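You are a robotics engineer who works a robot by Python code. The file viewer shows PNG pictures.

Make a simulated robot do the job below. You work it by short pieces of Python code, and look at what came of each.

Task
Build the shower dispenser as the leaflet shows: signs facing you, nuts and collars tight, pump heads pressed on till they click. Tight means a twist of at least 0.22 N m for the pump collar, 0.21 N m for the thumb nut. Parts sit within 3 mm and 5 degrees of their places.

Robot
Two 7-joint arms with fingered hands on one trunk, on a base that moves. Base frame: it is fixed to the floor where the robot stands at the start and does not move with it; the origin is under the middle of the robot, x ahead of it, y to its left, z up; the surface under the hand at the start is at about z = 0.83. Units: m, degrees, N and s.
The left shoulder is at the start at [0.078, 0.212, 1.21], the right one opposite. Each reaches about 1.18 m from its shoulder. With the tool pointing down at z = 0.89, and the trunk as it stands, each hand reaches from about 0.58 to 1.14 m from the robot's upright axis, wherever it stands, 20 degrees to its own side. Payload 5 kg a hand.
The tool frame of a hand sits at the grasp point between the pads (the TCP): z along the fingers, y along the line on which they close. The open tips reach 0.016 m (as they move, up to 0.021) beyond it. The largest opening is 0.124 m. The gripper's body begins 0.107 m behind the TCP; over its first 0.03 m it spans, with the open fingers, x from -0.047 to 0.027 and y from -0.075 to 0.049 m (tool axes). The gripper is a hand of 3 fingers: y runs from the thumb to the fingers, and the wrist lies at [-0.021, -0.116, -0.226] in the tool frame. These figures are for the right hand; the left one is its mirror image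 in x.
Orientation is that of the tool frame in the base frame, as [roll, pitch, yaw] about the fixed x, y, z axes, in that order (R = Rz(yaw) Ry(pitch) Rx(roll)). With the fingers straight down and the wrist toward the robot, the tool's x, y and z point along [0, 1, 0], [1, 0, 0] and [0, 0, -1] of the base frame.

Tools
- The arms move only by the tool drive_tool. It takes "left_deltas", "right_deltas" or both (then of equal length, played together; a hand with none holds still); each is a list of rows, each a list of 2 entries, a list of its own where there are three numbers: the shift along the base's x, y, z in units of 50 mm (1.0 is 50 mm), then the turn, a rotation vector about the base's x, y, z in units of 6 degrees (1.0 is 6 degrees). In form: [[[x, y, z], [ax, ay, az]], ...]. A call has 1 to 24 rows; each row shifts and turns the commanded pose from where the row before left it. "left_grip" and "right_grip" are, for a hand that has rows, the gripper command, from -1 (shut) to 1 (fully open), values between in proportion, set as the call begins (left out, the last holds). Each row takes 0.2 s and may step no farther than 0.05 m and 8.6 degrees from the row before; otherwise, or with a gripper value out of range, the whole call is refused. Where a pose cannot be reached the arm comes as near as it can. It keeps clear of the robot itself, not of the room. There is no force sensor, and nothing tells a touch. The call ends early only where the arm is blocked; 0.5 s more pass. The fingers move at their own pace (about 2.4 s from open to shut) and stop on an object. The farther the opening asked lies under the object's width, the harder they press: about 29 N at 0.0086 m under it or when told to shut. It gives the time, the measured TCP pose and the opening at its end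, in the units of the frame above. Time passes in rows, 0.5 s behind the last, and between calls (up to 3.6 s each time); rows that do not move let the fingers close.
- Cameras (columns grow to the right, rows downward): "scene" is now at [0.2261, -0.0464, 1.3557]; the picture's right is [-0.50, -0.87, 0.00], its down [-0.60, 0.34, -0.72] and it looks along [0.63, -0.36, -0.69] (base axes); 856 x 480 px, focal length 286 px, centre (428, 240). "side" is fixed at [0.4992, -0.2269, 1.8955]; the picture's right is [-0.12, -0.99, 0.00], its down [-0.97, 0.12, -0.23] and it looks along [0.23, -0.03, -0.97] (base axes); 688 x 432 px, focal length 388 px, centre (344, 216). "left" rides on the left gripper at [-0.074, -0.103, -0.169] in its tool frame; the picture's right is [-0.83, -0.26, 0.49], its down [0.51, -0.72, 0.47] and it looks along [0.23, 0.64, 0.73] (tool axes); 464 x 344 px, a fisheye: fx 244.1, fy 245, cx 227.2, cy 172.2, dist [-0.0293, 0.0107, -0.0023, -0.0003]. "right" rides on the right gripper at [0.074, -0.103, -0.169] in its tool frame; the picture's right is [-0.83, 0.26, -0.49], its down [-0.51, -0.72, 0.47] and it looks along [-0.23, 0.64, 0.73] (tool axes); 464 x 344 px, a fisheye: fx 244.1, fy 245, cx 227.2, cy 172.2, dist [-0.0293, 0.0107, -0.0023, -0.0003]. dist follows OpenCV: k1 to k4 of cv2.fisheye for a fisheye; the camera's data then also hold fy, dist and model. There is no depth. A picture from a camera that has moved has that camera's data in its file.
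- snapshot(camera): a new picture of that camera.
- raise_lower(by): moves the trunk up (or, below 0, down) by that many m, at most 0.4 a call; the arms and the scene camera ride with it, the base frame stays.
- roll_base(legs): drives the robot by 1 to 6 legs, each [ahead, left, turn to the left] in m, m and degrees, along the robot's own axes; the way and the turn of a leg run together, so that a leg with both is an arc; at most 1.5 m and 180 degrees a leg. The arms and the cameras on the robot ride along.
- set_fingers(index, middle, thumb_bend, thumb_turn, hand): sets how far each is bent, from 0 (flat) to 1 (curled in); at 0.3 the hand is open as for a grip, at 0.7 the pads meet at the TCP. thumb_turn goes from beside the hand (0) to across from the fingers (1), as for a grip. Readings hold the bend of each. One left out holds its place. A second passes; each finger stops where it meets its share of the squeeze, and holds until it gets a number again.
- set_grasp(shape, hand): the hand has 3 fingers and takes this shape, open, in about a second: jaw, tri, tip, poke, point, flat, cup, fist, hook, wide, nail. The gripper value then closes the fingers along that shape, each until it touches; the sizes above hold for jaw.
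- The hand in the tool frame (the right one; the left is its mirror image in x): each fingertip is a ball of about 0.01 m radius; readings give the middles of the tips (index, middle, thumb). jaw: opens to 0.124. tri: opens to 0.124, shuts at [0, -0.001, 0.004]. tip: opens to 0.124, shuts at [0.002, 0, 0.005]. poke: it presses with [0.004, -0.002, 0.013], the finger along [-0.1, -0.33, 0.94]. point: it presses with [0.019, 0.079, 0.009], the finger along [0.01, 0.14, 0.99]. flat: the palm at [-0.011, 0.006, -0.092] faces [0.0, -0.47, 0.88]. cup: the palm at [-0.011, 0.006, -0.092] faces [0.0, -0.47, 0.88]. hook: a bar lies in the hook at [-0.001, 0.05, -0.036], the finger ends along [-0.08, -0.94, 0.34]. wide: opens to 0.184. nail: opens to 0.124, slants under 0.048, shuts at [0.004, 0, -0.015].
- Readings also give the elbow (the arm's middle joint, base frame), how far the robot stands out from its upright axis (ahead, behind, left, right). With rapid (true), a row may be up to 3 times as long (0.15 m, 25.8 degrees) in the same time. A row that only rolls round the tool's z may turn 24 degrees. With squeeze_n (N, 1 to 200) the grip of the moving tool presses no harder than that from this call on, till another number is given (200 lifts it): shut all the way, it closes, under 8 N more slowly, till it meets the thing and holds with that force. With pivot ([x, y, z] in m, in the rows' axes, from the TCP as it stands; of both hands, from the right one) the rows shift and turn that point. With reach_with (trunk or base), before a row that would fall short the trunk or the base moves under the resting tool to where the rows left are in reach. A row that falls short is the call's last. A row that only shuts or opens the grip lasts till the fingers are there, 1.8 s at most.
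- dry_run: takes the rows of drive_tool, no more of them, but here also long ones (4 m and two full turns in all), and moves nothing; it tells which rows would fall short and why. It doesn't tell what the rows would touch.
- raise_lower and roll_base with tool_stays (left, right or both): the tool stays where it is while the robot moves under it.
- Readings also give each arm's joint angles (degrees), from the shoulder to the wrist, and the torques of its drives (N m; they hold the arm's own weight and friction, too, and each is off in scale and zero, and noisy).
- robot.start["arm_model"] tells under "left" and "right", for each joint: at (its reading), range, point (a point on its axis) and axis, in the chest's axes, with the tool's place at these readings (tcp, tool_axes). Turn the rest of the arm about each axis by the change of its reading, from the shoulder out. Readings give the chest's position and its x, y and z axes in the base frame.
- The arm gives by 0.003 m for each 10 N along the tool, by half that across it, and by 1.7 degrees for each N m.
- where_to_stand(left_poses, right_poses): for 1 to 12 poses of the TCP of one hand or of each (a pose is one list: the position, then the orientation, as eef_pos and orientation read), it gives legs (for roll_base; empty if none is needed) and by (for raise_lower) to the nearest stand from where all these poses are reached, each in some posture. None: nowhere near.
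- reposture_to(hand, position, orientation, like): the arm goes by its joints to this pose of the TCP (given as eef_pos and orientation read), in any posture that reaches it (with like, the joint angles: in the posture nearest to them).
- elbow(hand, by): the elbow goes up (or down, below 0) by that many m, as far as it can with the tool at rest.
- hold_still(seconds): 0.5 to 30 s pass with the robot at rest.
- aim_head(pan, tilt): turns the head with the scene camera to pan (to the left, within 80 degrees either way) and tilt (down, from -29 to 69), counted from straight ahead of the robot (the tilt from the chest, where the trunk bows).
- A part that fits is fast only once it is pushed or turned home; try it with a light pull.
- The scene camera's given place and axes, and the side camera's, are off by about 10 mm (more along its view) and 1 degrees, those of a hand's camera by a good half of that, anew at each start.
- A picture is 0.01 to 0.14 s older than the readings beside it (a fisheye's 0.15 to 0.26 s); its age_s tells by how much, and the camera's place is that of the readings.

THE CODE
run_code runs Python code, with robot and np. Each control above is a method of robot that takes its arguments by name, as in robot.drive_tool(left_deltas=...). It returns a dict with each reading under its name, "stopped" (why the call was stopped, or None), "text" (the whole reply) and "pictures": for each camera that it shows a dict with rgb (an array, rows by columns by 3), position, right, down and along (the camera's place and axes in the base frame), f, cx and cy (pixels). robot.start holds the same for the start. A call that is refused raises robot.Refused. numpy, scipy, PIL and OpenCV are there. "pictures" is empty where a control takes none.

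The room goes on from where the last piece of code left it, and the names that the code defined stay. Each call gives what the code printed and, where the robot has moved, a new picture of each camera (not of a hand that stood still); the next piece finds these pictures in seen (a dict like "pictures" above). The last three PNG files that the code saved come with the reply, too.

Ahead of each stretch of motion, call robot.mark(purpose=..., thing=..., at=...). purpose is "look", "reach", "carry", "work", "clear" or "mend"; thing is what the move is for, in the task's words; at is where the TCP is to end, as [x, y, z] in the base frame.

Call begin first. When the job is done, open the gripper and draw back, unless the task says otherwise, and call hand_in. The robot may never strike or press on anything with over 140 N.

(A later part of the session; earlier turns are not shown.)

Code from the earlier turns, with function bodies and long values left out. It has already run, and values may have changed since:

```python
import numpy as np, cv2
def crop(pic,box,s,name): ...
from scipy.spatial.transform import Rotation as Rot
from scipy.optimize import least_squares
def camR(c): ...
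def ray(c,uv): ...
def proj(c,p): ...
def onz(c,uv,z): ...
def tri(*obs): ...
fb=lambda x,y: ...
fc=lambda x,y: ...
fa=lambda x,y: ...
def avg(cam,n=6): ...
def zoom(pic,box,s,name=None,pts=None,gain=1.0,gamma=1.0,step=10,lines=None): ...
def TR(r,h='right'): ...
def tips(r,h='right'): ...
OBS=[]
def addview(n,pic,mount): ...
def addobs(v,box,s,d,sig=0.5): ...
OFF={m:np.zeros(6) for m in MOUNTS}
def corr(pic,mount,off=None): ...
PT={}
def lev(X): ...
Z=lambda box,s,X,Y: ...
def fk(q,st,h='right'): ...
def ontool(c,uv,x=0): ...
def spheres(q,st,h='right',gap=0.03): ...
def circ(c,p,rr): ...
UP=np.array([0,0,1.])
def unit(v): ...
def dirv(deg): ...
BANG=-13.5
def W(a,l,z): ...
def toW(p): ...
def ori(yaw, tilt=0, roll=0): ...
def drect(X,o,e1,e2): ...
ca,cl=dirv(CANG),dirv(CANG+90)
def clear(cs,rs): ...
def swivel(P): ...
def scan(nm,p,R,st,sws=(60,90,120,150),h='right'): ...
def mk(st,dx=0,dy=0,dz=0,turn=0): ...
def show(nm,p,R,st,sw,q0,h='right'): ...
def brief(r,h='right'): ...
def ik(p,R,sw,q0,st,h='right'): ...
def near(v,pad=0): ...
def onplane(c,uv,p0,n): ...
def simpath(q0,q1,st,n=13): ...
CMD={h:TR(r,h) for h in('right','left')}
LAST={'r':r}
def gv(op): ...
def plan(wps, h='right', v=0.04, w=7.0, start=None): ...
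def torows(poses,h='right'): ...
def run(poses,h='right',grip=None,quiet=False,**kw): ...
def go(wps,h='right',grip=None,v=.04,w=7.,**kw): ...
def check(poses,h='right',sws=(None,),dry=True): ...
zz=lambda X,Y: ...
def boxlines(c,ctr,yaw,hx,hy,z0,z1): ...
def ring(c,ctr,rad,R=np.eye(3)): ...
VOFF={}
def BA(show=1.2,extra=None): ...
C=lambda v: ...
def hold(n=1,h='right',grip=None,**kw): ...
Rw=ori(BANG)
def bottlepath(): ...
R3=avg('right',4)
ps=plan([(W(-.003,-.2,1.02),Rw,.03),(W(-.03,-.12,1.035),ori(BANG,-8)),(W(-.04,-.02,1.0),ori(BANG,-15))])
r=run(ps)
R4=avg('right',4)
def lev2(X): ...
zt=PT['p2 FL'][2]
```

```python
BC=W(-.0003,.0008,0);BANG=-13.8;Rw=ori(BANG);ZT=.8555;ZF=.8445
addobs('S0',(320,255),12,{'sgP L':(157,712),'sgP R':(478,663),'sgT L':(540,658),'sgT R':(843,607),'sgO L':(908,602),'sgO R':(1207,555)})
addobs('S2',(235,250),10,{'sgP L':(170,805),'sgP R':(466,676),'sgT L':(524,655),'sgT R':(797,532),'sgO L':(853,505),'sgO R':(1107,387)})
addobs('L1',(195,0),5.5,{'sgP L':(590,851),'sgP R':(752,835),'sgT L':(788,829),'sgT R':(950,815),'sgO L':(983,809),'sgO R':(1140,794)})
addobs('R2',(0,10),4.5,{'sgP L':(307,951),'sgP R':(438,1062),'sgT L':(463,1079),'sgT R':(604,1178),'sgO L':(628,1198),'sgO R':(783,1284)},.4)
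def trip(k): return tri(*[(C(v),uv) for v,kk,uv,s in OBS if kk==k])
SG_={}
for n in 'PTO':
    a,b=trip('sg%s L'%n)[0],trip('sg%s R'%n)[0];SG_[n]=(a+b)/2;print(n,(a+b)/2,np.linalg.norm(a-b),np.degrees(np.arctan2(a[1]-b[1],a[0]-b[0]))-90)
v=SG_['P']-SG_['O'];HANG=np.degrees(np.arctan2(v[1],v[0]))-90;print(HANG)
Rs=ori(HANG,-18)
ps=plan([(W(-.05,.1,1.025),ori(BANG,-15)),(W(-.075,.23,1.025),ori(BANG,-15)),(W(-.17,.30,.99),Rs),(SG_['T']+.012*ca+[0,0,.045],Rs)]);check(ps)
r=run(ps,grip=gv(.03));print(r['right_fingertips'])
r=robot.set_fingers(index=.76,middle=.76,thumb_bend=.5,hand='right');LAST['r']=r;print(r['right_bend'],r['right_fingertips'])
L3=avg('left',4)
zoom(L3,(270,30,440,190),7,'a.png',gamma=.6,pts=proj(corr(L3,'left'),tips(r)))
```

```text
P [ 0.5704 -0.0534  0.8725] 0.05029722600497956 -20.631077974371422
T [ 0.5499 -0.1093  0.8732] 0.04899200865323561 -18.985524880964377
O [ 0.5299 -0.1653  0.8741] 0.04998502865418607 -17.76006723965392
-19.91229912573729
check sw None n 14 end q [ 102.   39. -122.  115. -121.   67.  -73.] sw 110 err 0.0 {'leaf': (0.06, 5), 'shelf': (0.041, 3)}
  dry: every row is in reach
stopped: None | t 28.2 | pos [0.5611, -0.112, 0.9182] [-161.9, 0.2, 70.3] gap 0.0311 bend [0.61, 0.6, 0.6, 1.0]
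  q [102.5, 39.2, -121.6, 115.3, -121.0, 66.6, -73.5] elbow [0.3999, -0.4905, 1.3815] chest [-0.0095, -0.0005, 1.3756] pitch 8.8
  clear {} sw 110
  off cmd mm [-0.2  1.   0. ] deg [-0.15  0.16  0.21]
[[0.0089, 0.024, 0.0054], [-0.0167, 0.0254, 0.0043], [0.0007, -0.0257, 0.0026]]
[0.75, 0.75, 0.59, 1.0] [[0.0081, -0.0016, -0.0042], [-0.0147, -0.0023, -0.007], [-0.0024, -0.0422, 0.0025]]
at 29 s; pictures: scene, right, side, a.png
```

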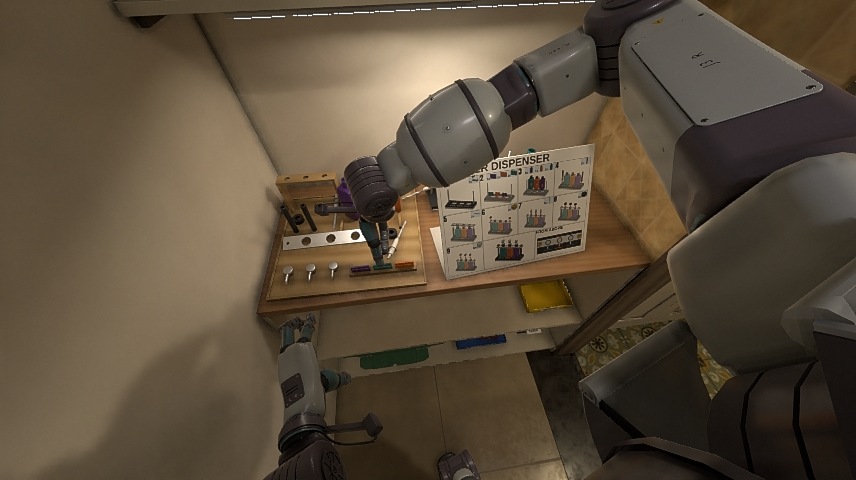

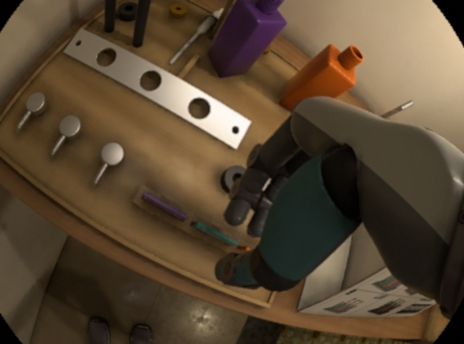

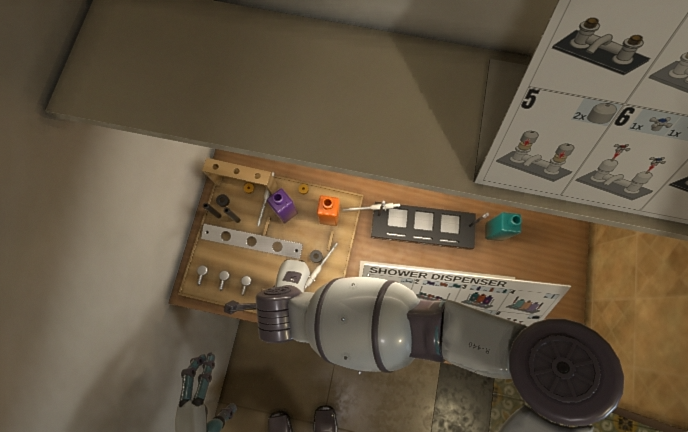

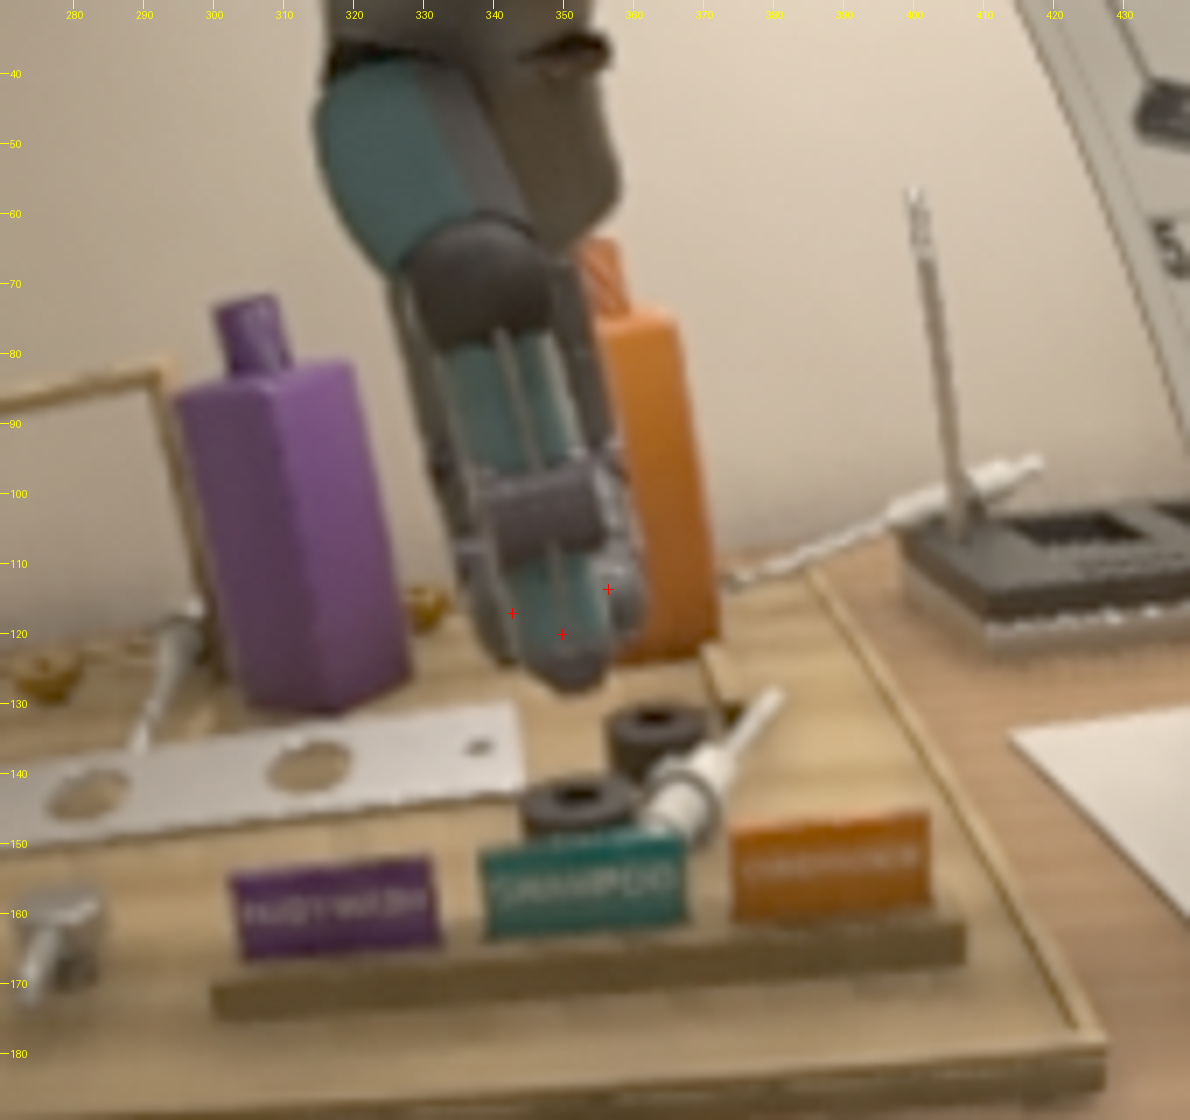

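```python
R5=avg('right',4);addview('R5',R5,'right');r5=r
c=C('R5');L=[]
for n in 'PTO': L+=boxlines(c,SG_[n],HANG,.0025,.025,.851,.8733)
zoom(R5,(125,165,275,295),9,'a.png',gamma=.6,lines=L,pts=proj(c,tips(r)))
zoom(R5,(0,0,300,200),4.5,'b.png',gamma=.6,pts=[proj(c,PT[k]) for k in PT])
```

```text
at 29 s; pictures: a.png, b.png
```

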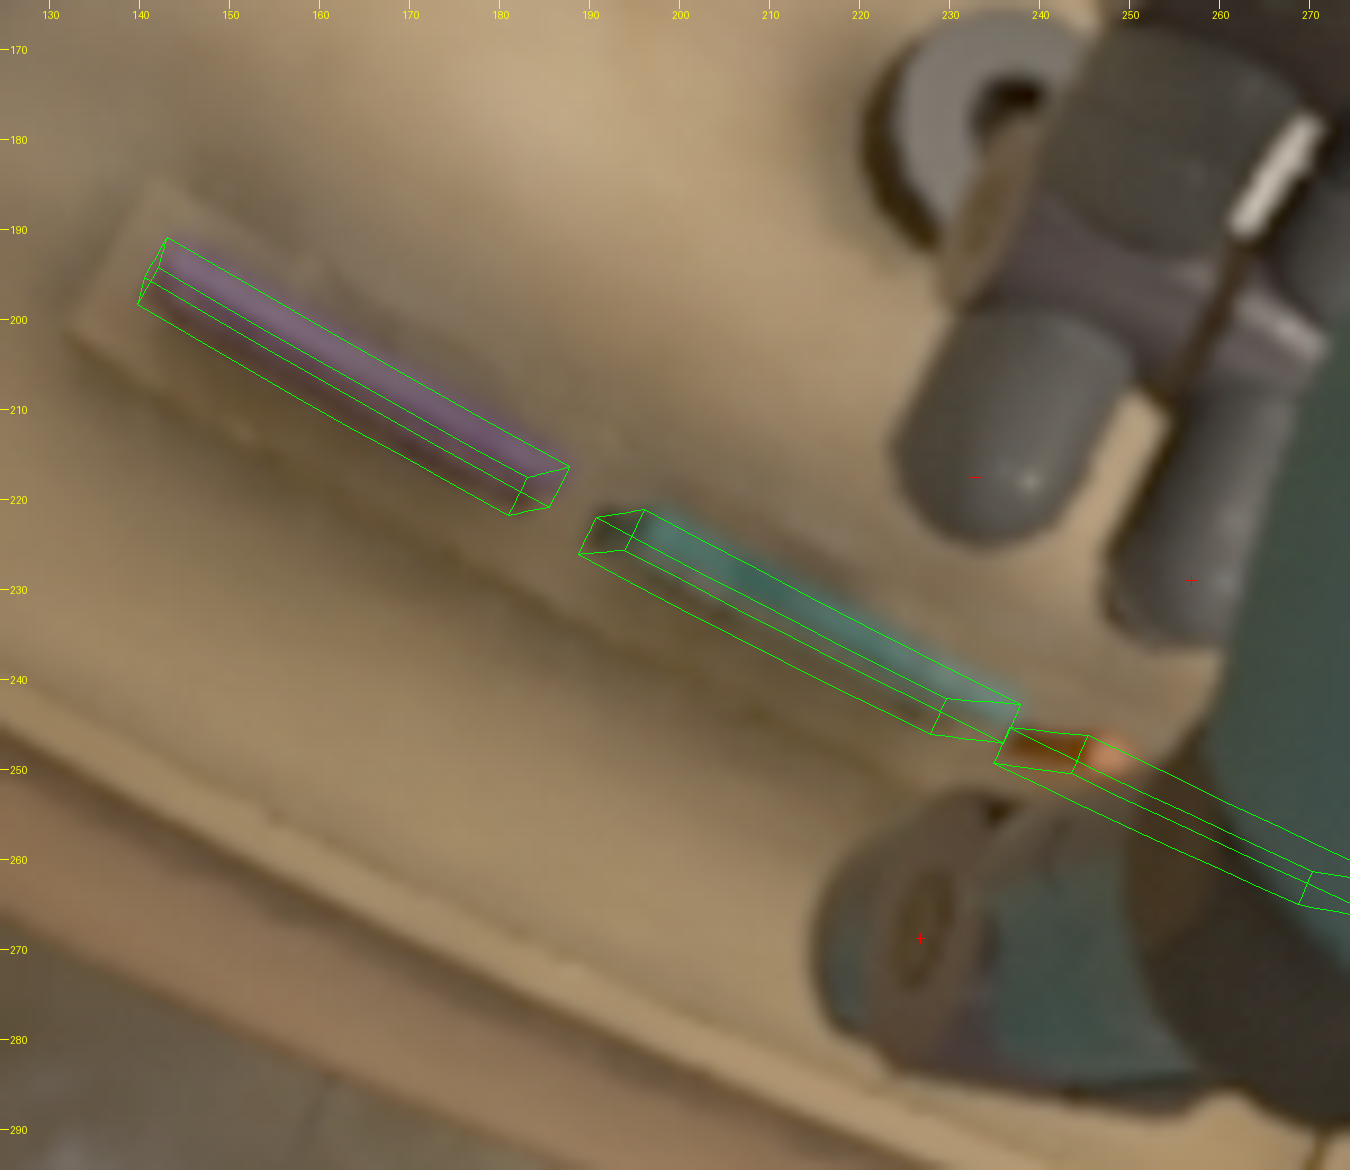

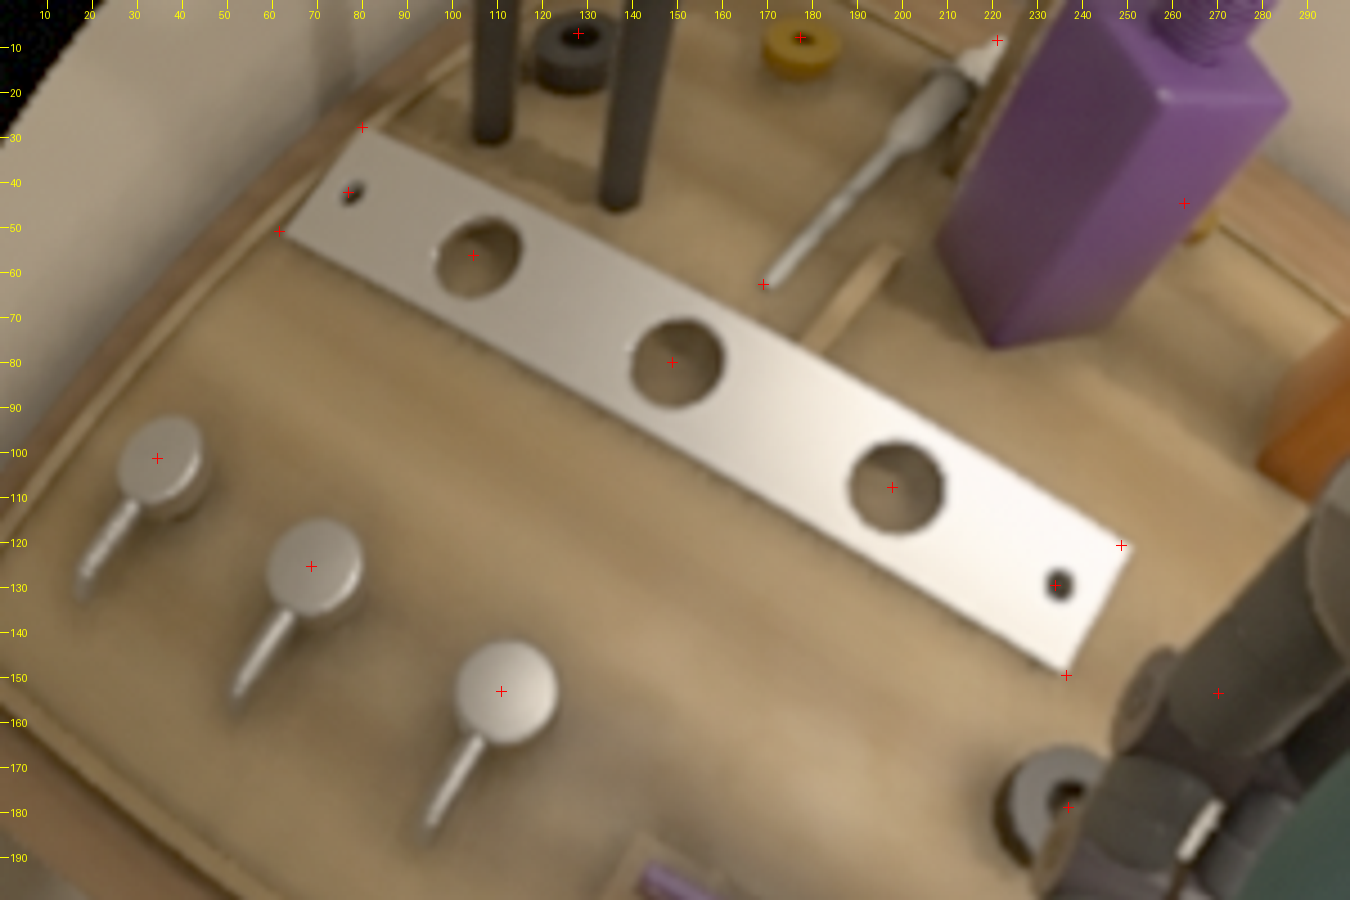

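```python
addobs('R5',(0,0),4.5,{'plate hL':(352,194),'plate hR':(1060,585),'plate h1':(478,257),'plate h2':(677,363),'plate h3':(897,488),'head1':(160,459),'head2':(315,567),'head3':(507,692),'colA':(580,36),'nut1':(804,39),'plate FL':(284,234),'plate FR':(1066,677),'plate BR':(1136,546),'plate BL':(366,125),'pump1 tip':(768,287)},.4)
ha,hl=dirv(HANG),dirv(HANG+90)
Rs=ori(HANG,-20); F=np.array([-.0033,-.002,-.0056])
def signgrip(n,gap=.0008): return np.r_[SG_[n][:2],.8665]+ha*(.0025+.01+gap+.0005)+hl*.001-Rs@F
g=signgrip('T')
ps=plan([(g+ha*.004+UP*.012,Rs,.02),(g,Rs,.008)]);check(ps,dry=False)
r=run(ps,squeeze_n=8)
print(tips(r)-SG_['T'],(tips(r)-SG_['T'])@ha)
r=robot.set_fingers(thumb_bend=.72,hand='right');LAST['r']=r;print(r['right_bend'],r['right_finger_gap'],r['right_fingertips'],(tips(r)-SG_['T'])@ha,tips(r)[:,2])
L3=avg('left',4);Rx=avg('right',4)
zoom(L3,(290,90,420,190),8,'a.png',gamma=.6,pts=proj(corr(L3,'left'),tips(r)))
c=corr(Rx,'right');zoom(Rx,(155,165,305,295),8,'b.png',gamma=.6,lines=boxlines(c,SG_['T'],HANG,.0025,.025,.851,.8733),pts=proj(c,tips(r)))
```

```text
check sw None n 6 end q [  98.   37. -123.  110. -123.   63.  -74.] sw 111 err 0.0 {'leaf': (0.073, 5)}
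stopped: None | t 31.1 | pos [0.565, -0.1085, 0.8642] [-159.8, 0.1, 70.1] gap 0.0237 bend [0.78, 0.76, 0.55, 1.0]
  q [97.4, 37.4, -122.0, 110.1, -122.3, 63.3, -74.3] elbow [0.4082, -0.4785, 1.3459] chest [-0.0097, -0.0003, 1.3756] pitch 8.7
  clear {'leaf': 0.073, 'top': 0.083} sw 111
  off cmd mm [0.7 1.4 3.6] deg [-0.03  0.22  0.01]
[[ 0.0101  0.011   0.0063]
 [ 0.01   -0.0133  0.001 ]
 [-0.0278  0.0127  0.0031]] [ 0.0058  0.0139 -0.0305]
[0.78, 0.76, 0.69, 1.0] 0.0106 [[0.0081, -0.0112, -0.0129], [-0.015, -0.0034, -0.0093], [-0.0004, -0.0267, 0.0053]] [ 0.0077  0.0138 -0.0131] [0.8797 0.8737 0.868 ]
at 33 s; pictures: scene, right, side, a.png, b.png
```

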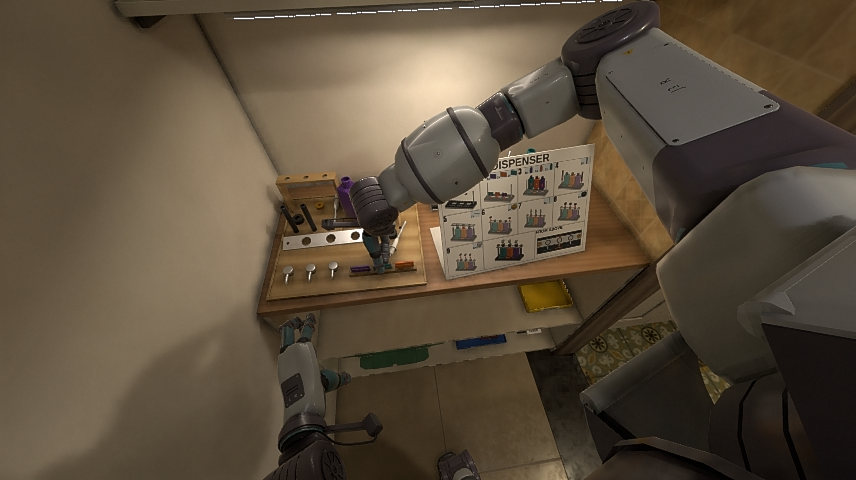

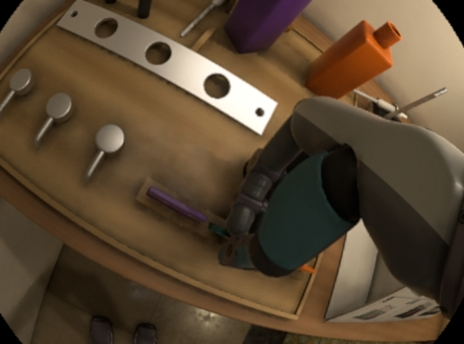

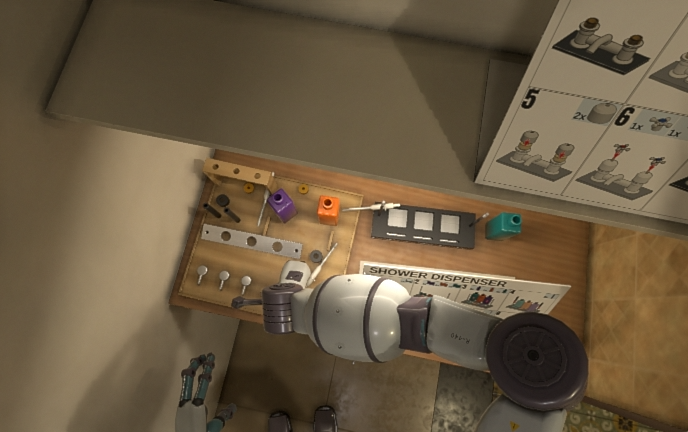

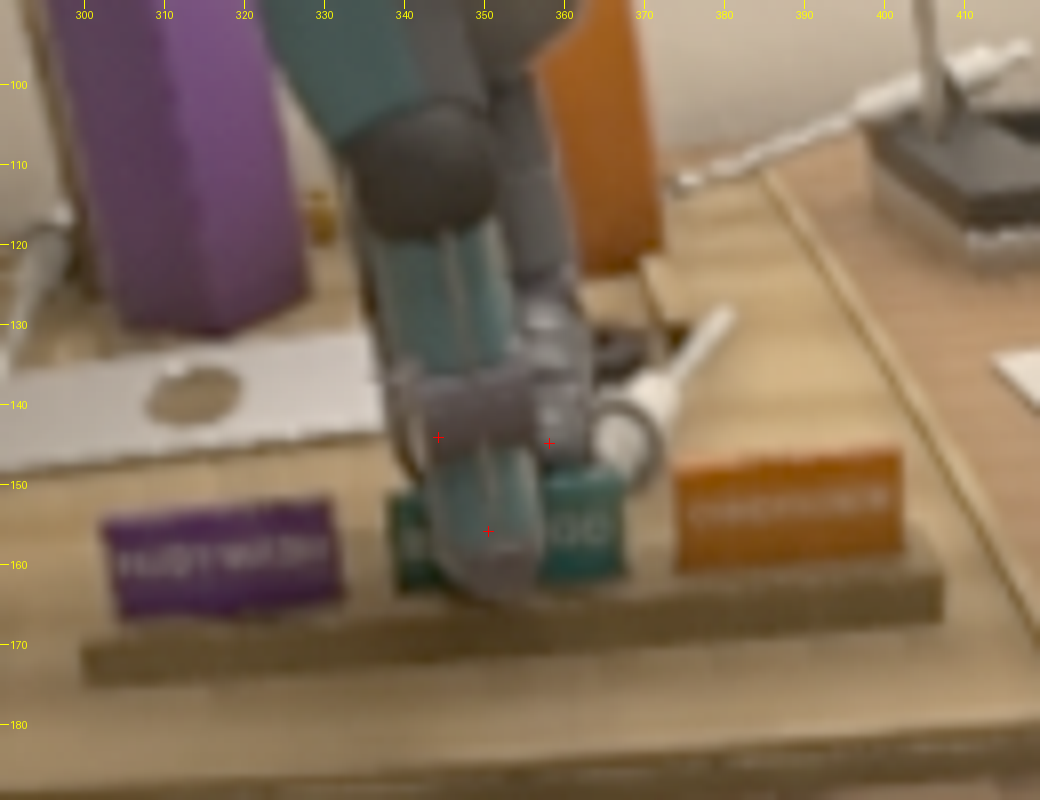

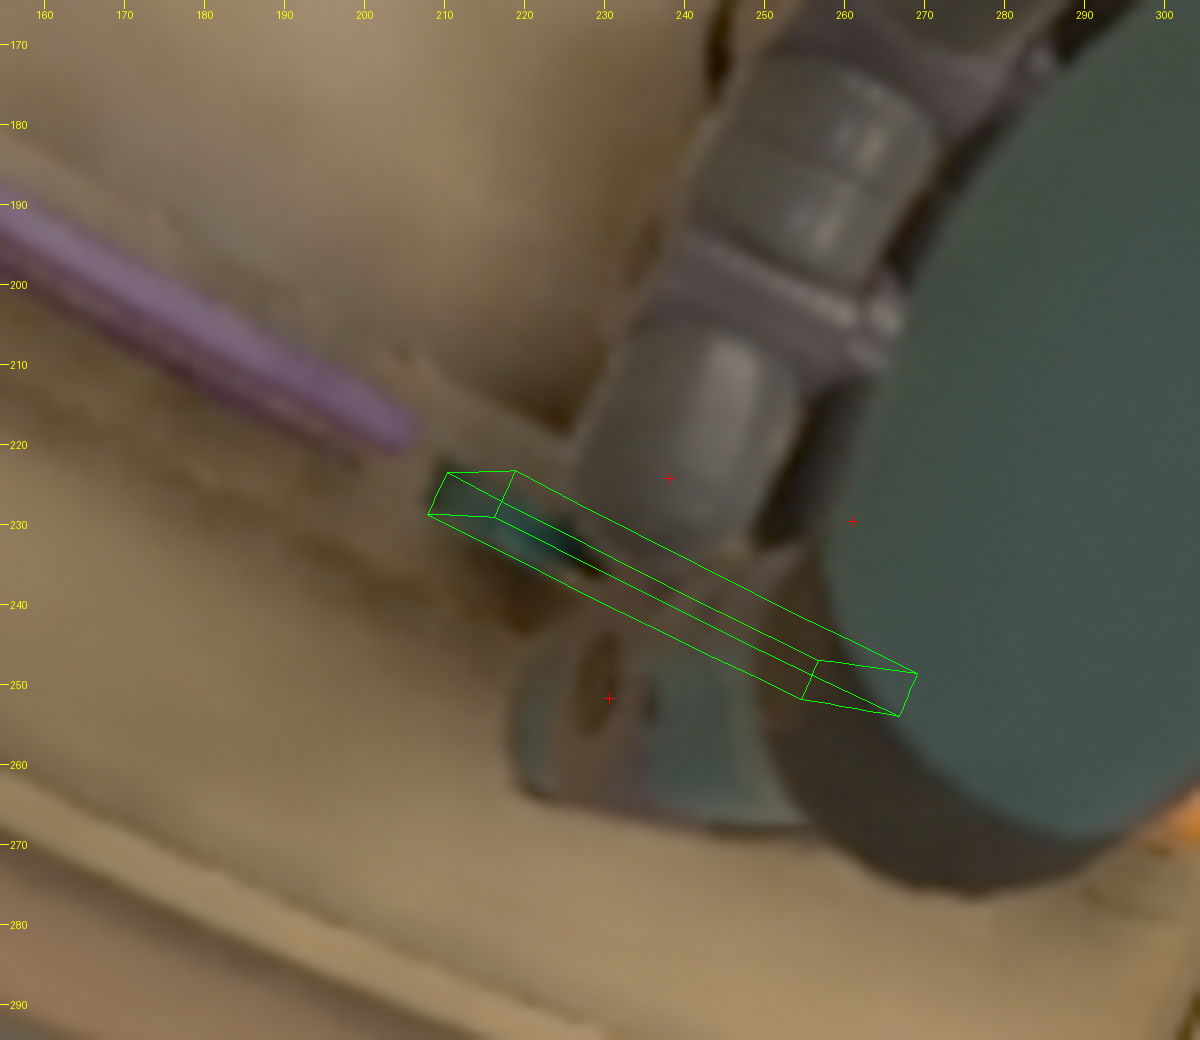

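```python
robot.mark(purpose="mend",thing="teal sign",at=g.tolist())
r=robot.set_fingers(thumb_bend=.55,hand='right')
r=go([(g+ha*.007+UP*.009,Rs,.01)],quiet=True)
r=robot.set_fingers(index=.742,middle=.742,hand='right');print(r['right_bend'],r['right_fingertips'])
F=np.array([-.0033,.0005,-.005]); g=signgrip('T',.0012)
r=go([(g+ha*.004,Rs,.008)])
print(r['right_bend'],r['right_fingertips'],(tips(r)-SG_['T'])@ha,tips(r)[:,2])
Rx=avg('right',4)
c=corr(Rx,'right');zoom(Rx,(155,165,305,295),8,'b.png',gamma=.6,lines=boxlines(c,SG_['T'],HANG,.0025,.025,.851,.8733),pts=proj(c,tips(r)))
```

```text
[0.76, 0.74, 0.6, 1.0] [[0.0081, -0.0057, -0.0058], [-0.0151, -0.0003, -0.0042], [-0.0018, -0.0379, 0.0044]]
stopped: None | t 36.9 | pos [0.5663, -0.1098, 0.8619] [-159.9, 0.4, 70.1] gap 0.0208 bend [0.75, 0.74, 0.6, 1.0]
  q [97.6, 37.1, -122.5, 110.0, -122.4, 63.0, -74.1] elbow [0.4093, -0.4752, 1.3441] chest [-0.01, -0.0005, 1.376] pitch 8.6
  clear {'leaf': 0.074, 'top': 0.083} sw 111
  off cmd mm [-0.2  0.9 -0.1] deg [-0.34  0.23  0.01]
[0.75, 0.74, 0.6, 1.0] [[0.008, -0.0044, -0.0042], [-0.0151, -0.0003, -0.0042], [-0.0018, -0.0379, 0.0044]] [ 0.0129  0.0167 -0.0215] [0.8673 0.8661 0.8708]
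at 37 s; pictures: scene, right, side, b.png
```

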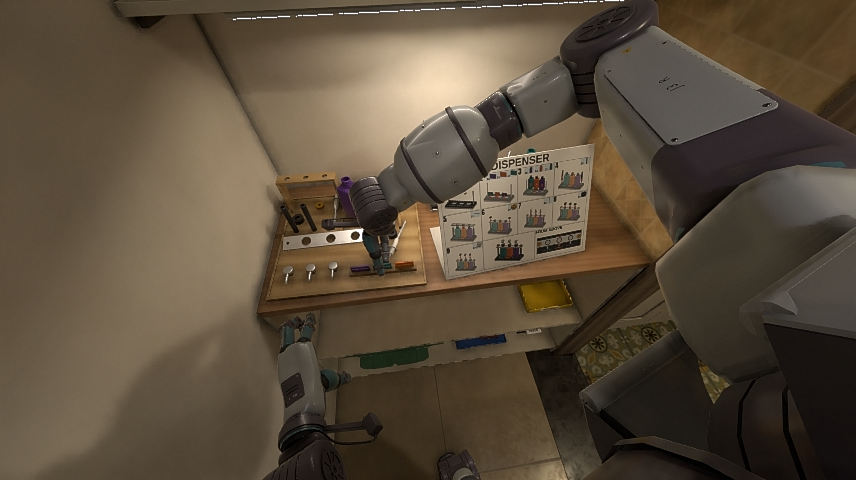

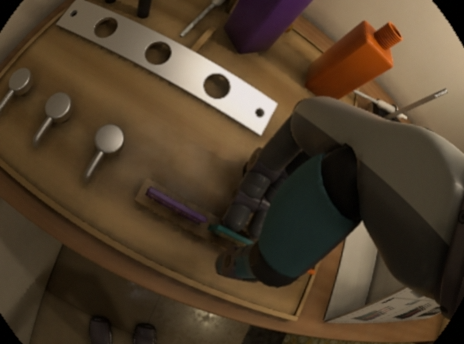

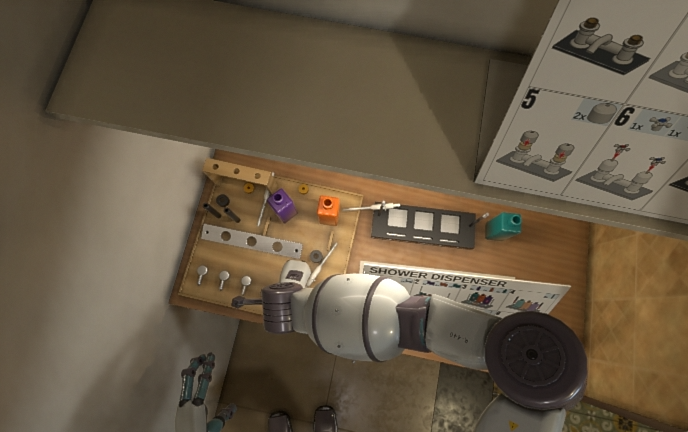

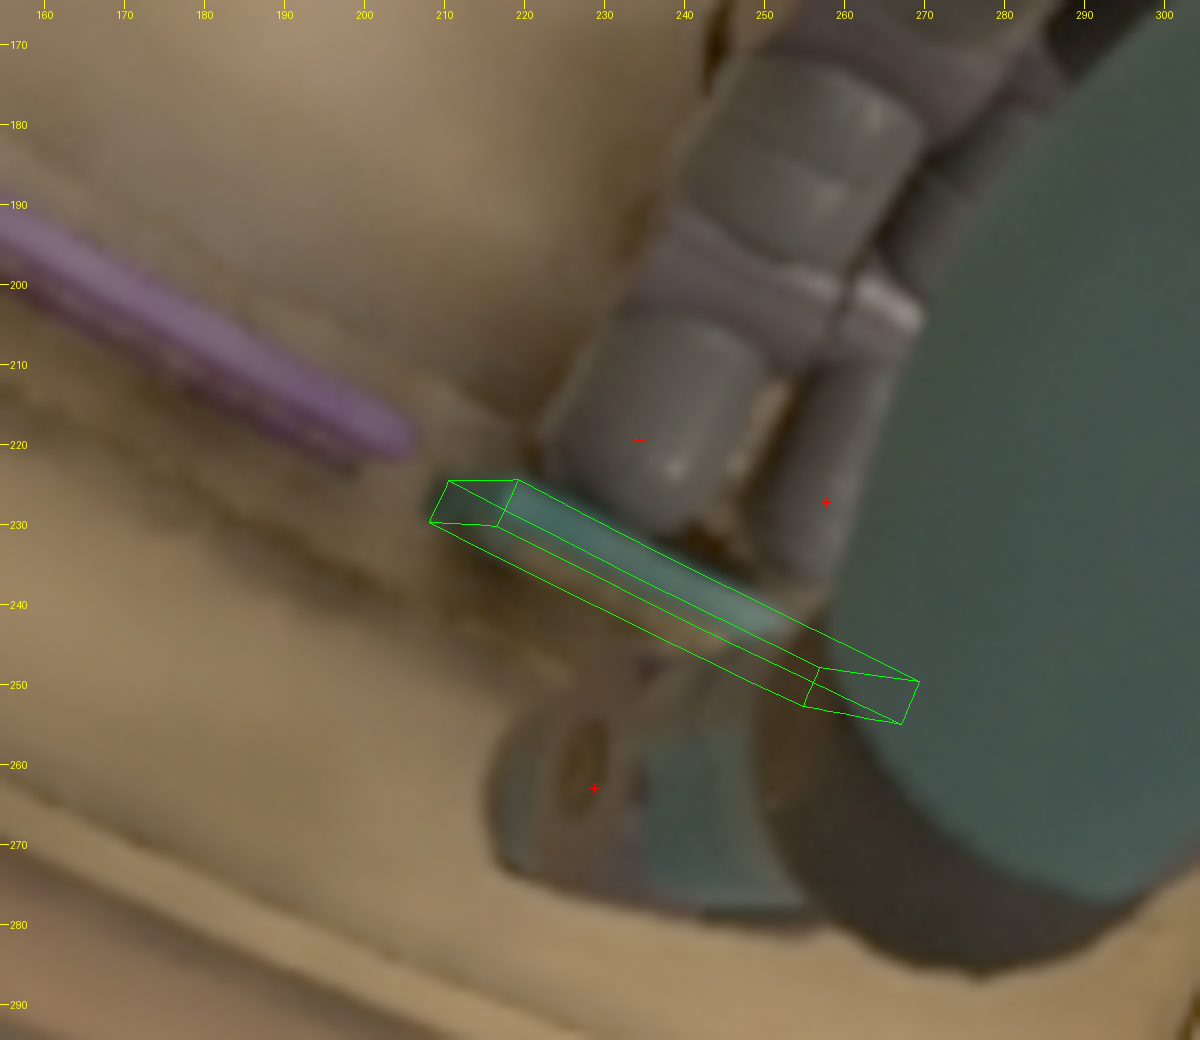

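```python
robot.mark(purpose="reach",thing="teal sign",at=g.tolist())
r=go([(g+ha*.0015,Rs,.008)],quiet=True)
r=robot.set_fingers(thumb_bend=.75,hand='right');LAST['r']=r;print(r['right_bend'],r['right_finger_gap'],r['right_fingertips'],(tips(r)-SG_['T'])@ha,tips(r)[:,2])
robot.mark(purpose="carry",thing="teal sign",at=W(-.04,.072,.87).tolist())
r=go([(CMD['right'][0]+UP*.016,Rs,.008),(CMD['right'][0]+UP*.05,Rs,.02)])
print(r['right_bend'],r['right_finger_gap'],r['right_fingertips'],(tips(r)-SG_['T'])@ha,tips(r)[:,2])
L3=avg('left',6);Rx=avg('right',6)
zoom(L3,(300,85,410,175),10,'a.png',gamma=.6,pts=proj(corr(L3,'left'),tips(r)))
c=corr(Rx,'right');zoom(Rx,(180,190,290,290),10,'b.png',gamma=.6,pts=proj(c,tips(r)))
```

```text
[0.74, 0.74, 0.64, 1.0] 0.0092 [[0.01, 0.0011, -0.0012], [-0.0151, -0.0003, -0.0042], [-0.0015, -0.0224, 0.0043]] [ 0.015   0.0147 -0.009 ] [0.8634 0.8668 0.8664]
stopped: None | t 40.5 | pos [0.5631, -0.1084, 0.9121] [-159.9, 0.2, 70.0] gap 0.0076 bend [0.74, 0.74, 0.65, 1.0]
  q [101.3, 38.7, -120.7, 113.5, -118.9, 66.1, -75.3] elbow [0.4041, -0.4883, 1.3716] chest [-0.0099, -0.0003, 1.3759] pitch 8.7
  clear {} sw 110
  off cmd mm [-1.   1.4  0.1] deg [-0.15  0.16 -0.09]
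[0.74, 0.74, 0.65, 1.0] 0.0076 [[0.0077, 0.0004, -0.0013], [-0.0147, 0.0007, -0.0051], [-0.0009, -0.02, 0.0042]] [ 0.0129  0.0145 -0.0081] [0.9132 0.9167 0.915 ]
at 40 s; pictures: scene, right, side, a.png, b.png
```

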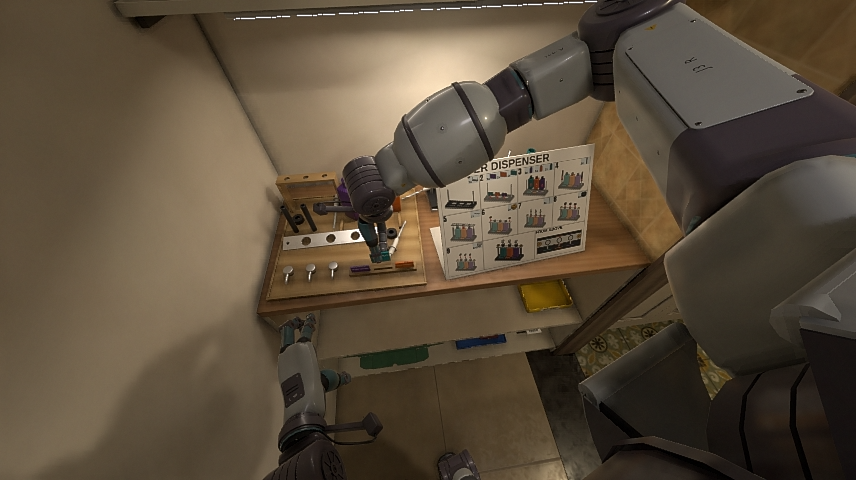

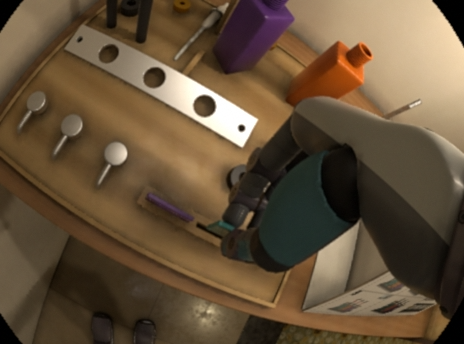

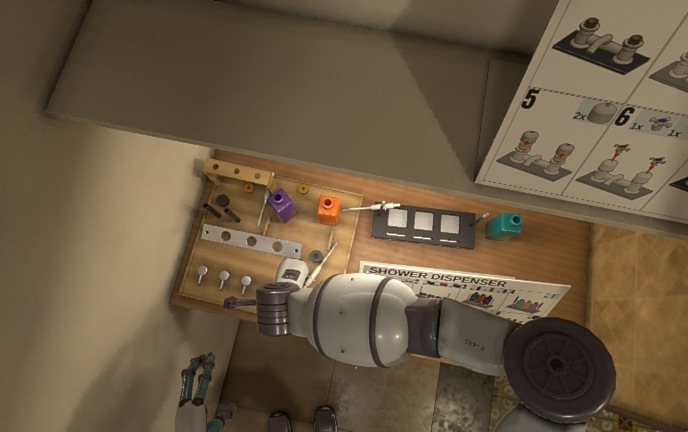

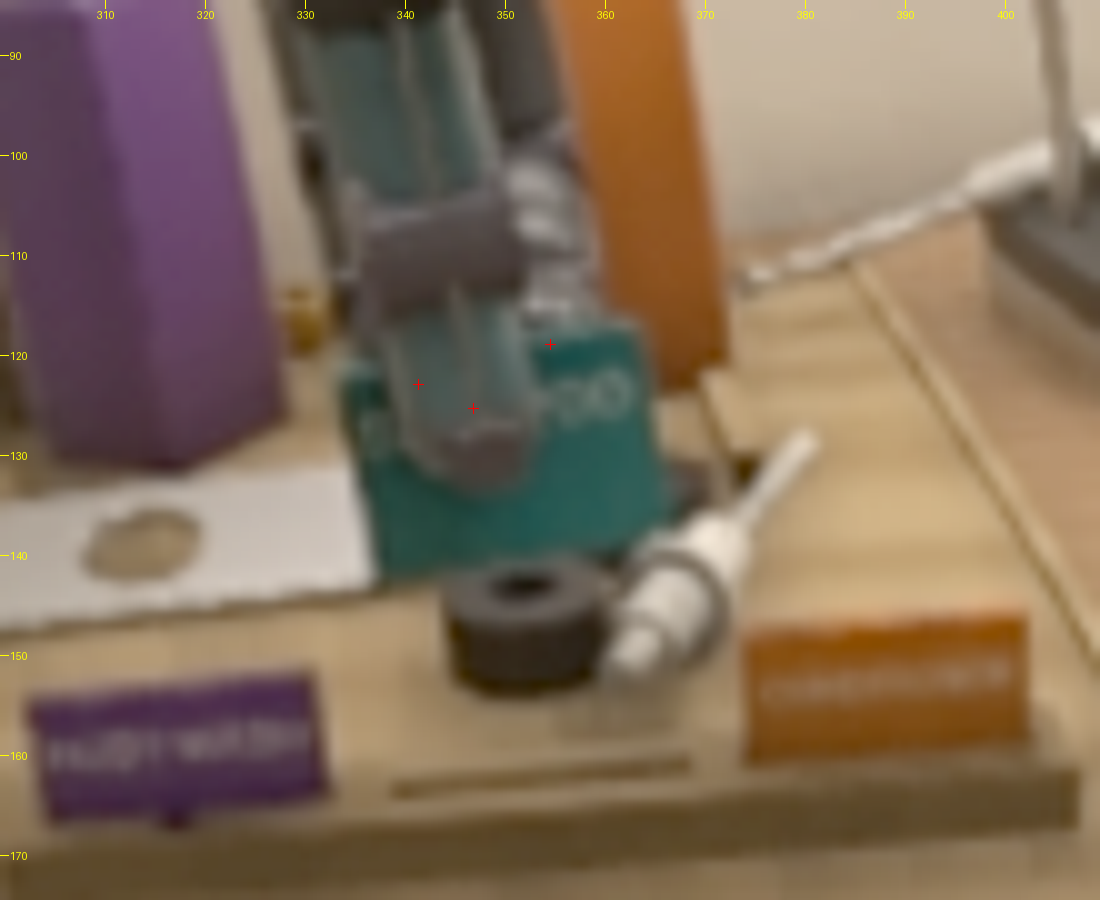

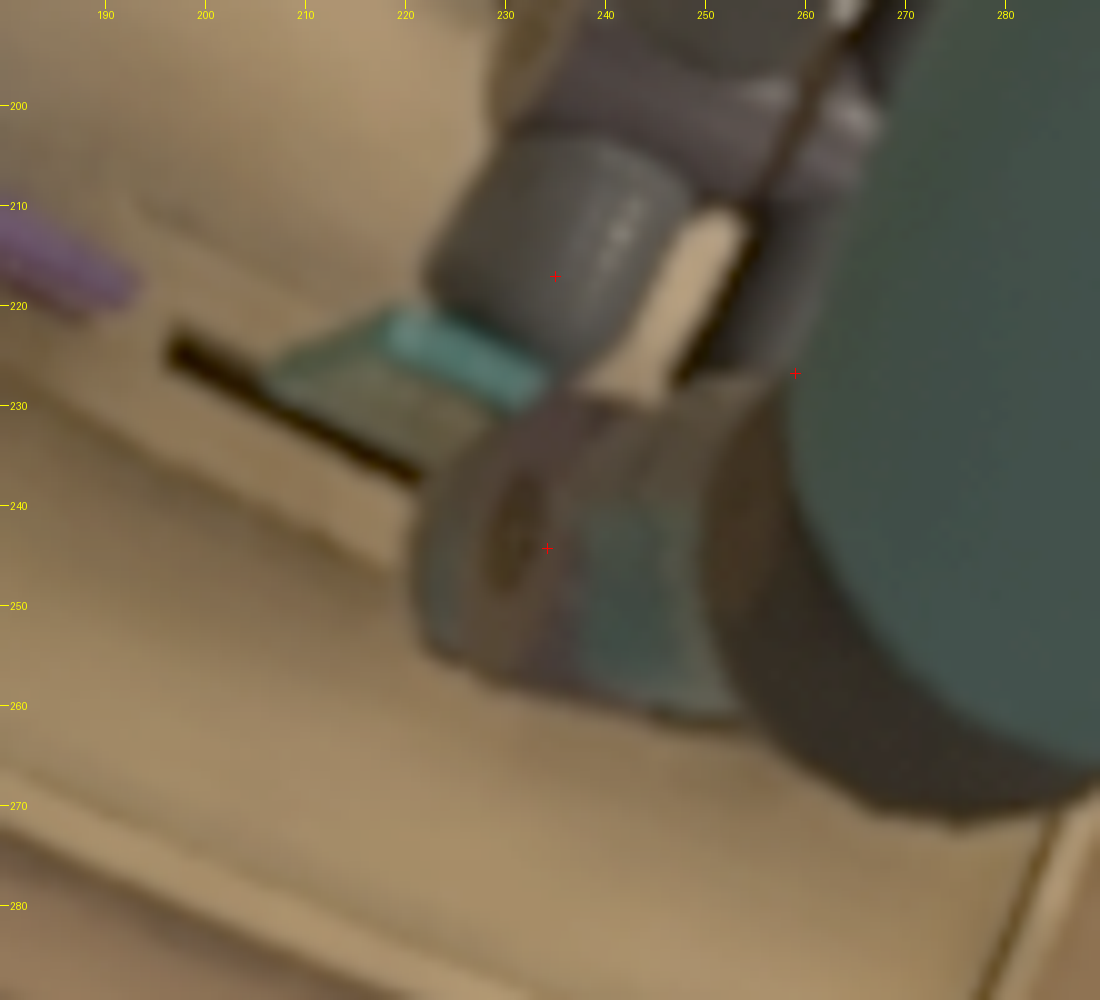

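```python
def pnp(pic,mount,obs,box=(0,0),s=1,sig=.4,quiet=False):
    # obs: list of (3D point, zoomed pixel); refines this one picture's camera pose
    P3=np.array([o[0] for o in obs]);uv=np.array([Z(box,s,*o[1]) for o in obs])
    f=lambda x:np.r_[x/np.array([.0007]*3+[.0025]*3),((proj(corr(pic,mount,OFF[mount]+x),P3)-uv)/sig).ravel()]
    x=least_squares(f,np.zeros(6),x_scale=.001).x
    if not quiet: print('pnp',(x[:3]*1000).round(1),np.degrees(x[3:]).round(2),'res',(f(x)[6:]*sig).round(1))
    return corr(pic,mount,OFF[mount]+x)
def fitbody(p0,R0,cons,sp=.005,sr=.2,npar=0):
    # cons: (cam,uv,local point) or (cam,uv,local point a,local point b) for a pixel on an edge; points may be functions of extra parameters
    def f(x):
        R=Rot.from_rotvec(x[3:6]).as_matrix()@R0;p=p0+x[:3];o=list(x[:3]/sp)+list(x[3:6]/sr)+list(x[6:]/.003)
        for c in cons:
            q=[p+R@np.array(t(x[6:]) if callable(t) else t) for t in c[2:]]
            if len(q)==1: o+=list((proj(c[0],q[0])-c[1])/.4)
            else:
                oo,dd=ray(c[0],c[1]);n=unit(np.cross(q[0]-oo,q[1]-oo));o.append(n@dd*c[0]['f']/.4)
        return np.array(o)
    s=least_squares(f,np.zeros(6+npar),x_scale=.001);x=s.x
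    print('fit res px',(s.fun[6+npar:]*.4).round(1),'par',x[6:]); return p0+x[:3],Rot.from_rotvec(x[3:6]).as_matrix()@R0
def yawR(y): return np.array([dirv(y),dirv(y+90),UP]).T
def rv(R,R0): return np.degrees(Rot.from_matrix(R0.T@R).as_rotvec()).round(1)
def signfit(Rx,L3,ro,lo,rbox,lbox,s,r):
    cr=corr(Rx,'right');cL=corr(L3,'left');t=.00225;w=.025
    H=lambda e:.034+e[0]
    pt={'TFL':lambda e:(-t,w,0),'TFR':lambda e:(-t,-w,0),'TBL':lambda e:(t,w,0),'TBR':lambda e:(t,-w,0),'BFL':lambda e:(-t,w,-H(e)),'BFR':lambda e:(-t,-w,-H(e))}
    cons=[(cr,Z(rbox,s,*xy),*[pt[k] for k in ks.split()]) for ks,xy in ro]+[(cL,Z(lbox,s,*xy),*[pt[k] for k in ks.split()]) for ks,xy in lo]
    p0=tips(r);p0=(p0[0]+p0[1])/4+p0[2]/2+UP*.007
    p,R=fitbody(p0,yawR(HANG),cons,npar=1); pT,RT=TR(r)
    print('sign top',p,'turn about a,l,z',rv(R,yawR(HANG)),'in tool',RT.T@(p-pT)); return RT.T@(p-pT),RT.T@R
held=signfit(Rx,L3,[('TBL',(402,303)),('TFL',(381,345)),('TFL TFR',(510,412)),('TBL TBR',(555,378)),('BFL',(268,395)),('BFL BFR',(420,470))],[('TFL',(338,378)),('TFR',(641,330)),('BFR',(672,545)),('BFL',(375,587))],(180,190),(300,85),10,r)
print(proj(corr(L3,'left'),np.array([PT['plate h3'],PT['colC']])),Z((300,85),10,141,545),Z((300,85),10,521,586))
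```

```text
fit res px [ 0.2 -0.4  0.1  0.5 -0.2  0.2 -0.3 -0.2 -0.  -0.6  0.3  0.3 -0.   0.6 -0.3 -0.2  0.1] par [-0.0011]
sign top [ 0.5522 -0.109   0.9204] turn about a,l,z [-3.   6.1  0.1] in tool [-0.0043 -0.0123 -0.0043]
[[313.911  138.8988]
 [352.0585 142.8519]] (313.6, 139.0) (351.6, 143.1)
at 40 s; pictures: none, as the robot has not moved
```

```python
SLOTA=-.0486;SH=.033
def place(held,p,R):
    Rt=R@held[1].T; return p-Rt@held[0],Rt
def signway(held,l,dz=.004,R=None):
    R=yawR(BANG) if R is None else R
    pe,Re=place(held,W(SLOTA,l,ZT+SH+dz),R)
    return pe,Re,plan([(W(-.17,.30,1.0),Re),(W(-.075,.235,1.03),Re),(W(-.04,.15,1.03),Re),(W(-.034,min(l+.01,.085),1.02),Re),(pe+UP*.05,Re,.03),(pe,Re,.015)])
for l in(.072,0,-.072):
    pe,Re,ps=signway(held,l);check(ps+[(pe-UP*.012,Re)],sws=(None,118),dry=False)
print(Rot.from_matrix(Re).as_euler('xyz',degrees=True))
```

```text
check sw None n 19 end q [ 100.   55. -123.   89. -111.   41. -118.] sw 116 err 0.0 {'leaf': (0.016, 18), 'shelf': (0.034, 9)}
check sw 118 n 19 end q [ 102.   55. -127.   89. -110.   40. -117.] sw 118 err 0.0 {'leaf': (0.016, 18), 'shelf': (0.028, 9)}
check sw None n 21 end q [ 100.   61. -124.   87. -107.   39. -127.] sw 116 err 0.0 {'leaf': (0.016, 20), 'shelf': (0.034, 9), 'back': (0.079, 12)}
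check sw 118 n 21 end q [ 102.   60. -127.   87. -107.   38. -126.] sw 118 err 0.0 {'leaf': (0.016, 20), 'shelf': (0.028, 9), 'back': (0.079, 12)}
check sw None n 23 end q [ 100.   65. -125.   84. -101.   37. -137.] sw 117 err 0.0 {'leaf': (0.017, 22), 'shelf': (0.033, 9), 'back': (0.074, 14), 'right': (0.075, 14)}
check sw 118 n 23 end q [ 101.   65. -126.   84. -101.   36. -137.] sw 118 err 0.0 {'leaf': (0.017, 22), 'shelf': (0.029, 9), 'back': (0.074, 14)}
[-165.9585   -2.7825   76.145 ]
at 40 s; pictures: none, as the robot has not moved
```

```python
def signway(held,l,dz=.005):
    pe,Re=place(held,W(SLOTA,l,ZT+SH+dz),yawR(BANG))
    return pe,Re,plan([(W(-.15,.29,.99),Re),(W(-.075,.235,1.02),Re),(W(-.045,.15,1.02),Re),(W(-.036,min(l+.005,.08),1.01),Re),(pe+UP*.05,Re,.03),(pe,Re,.015)])
pe,Re,ps=signway(held,.072);check(ps)
r=run(ps)
def baselines(c,slots=True,pockets=True):
    L=[]
    for l in(.072,0,-.072):
        if slots: L+=boxlines(c,W(SLOTA,l,0),BANG,.00285,.026,ZT,ZT)[:8:2]
        if pockets: L+=boxlines(c,W(0,l,0),BANG,.0258,.0258,ZT,ZT)[:8:2]
    return L
def bodybox(c,p,R,h,z0,z1):
    cs=[np.array([sx*h[0],sy*h[1],0]) for sx,sy in((1,1),(1,-1),(-1,-1),(-1,1),(1,1))];seg=lambda a,b:proj(c,p+np.linspace(a,b,6)@R.T)
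    return [seg(cs[i]+z*UP,cs[i+1]+z*UP) for i in range(4) for z in(z0,z1)]+[seg(q+z0*UP,q+z1*UP) for q in cs[:4]]
def heldpose(held,r):
    p,R=TR(r);return p+R@held[0],R@held[1]
Rx=avg('right',6);c=corr(Rx,'right');L3=avg('left',6);cL=corr(L3,'left');hp=heldpose(held,r)
zoom(Rx,(150,130,290,270),9,'a.png',gamma=.6,lines=baselines(c)+bodybox(c,*hp,(.00225,.025),-SH,0))
zoom(Rx,(150,130,290,270),9,'b.png',gamma=.6)
zoom(L3,(385,60,464,130),12,'c.png',gamma=.6)
```

```text
check sw None n 17 end q [ 101.   56. -124.   90. -111.   42. -118.] sw 115 err 0.0 {'leaf': (0.022, 16), 'shelf': (0.04, 8)}
  dry: every row is in reach
stopped: None | t 44.3 | pos [0.7021, -0.3969, 0.8857] [-166.0, -2.6, 76.0] gap 0.0076 bend [0.74, 0.74, 0.65, 1.0]
  q [100.9, 56.0, -123.2, 90.1, -111.1, 42.8, -117.6] elbow [0.3024, -0.593, 1.361] chest [-0.0082, -0.0001, 1.3742] pitch 8.9
  clear {'leaf': 0.021, 'back': 0.087} sw 115
  off cmd mm [-0.3  1.2 -0.8] deg [-0.19  0.   -0.15]
at 44 s; pictures: scene, right, side, a.png, b.png, c.png
```

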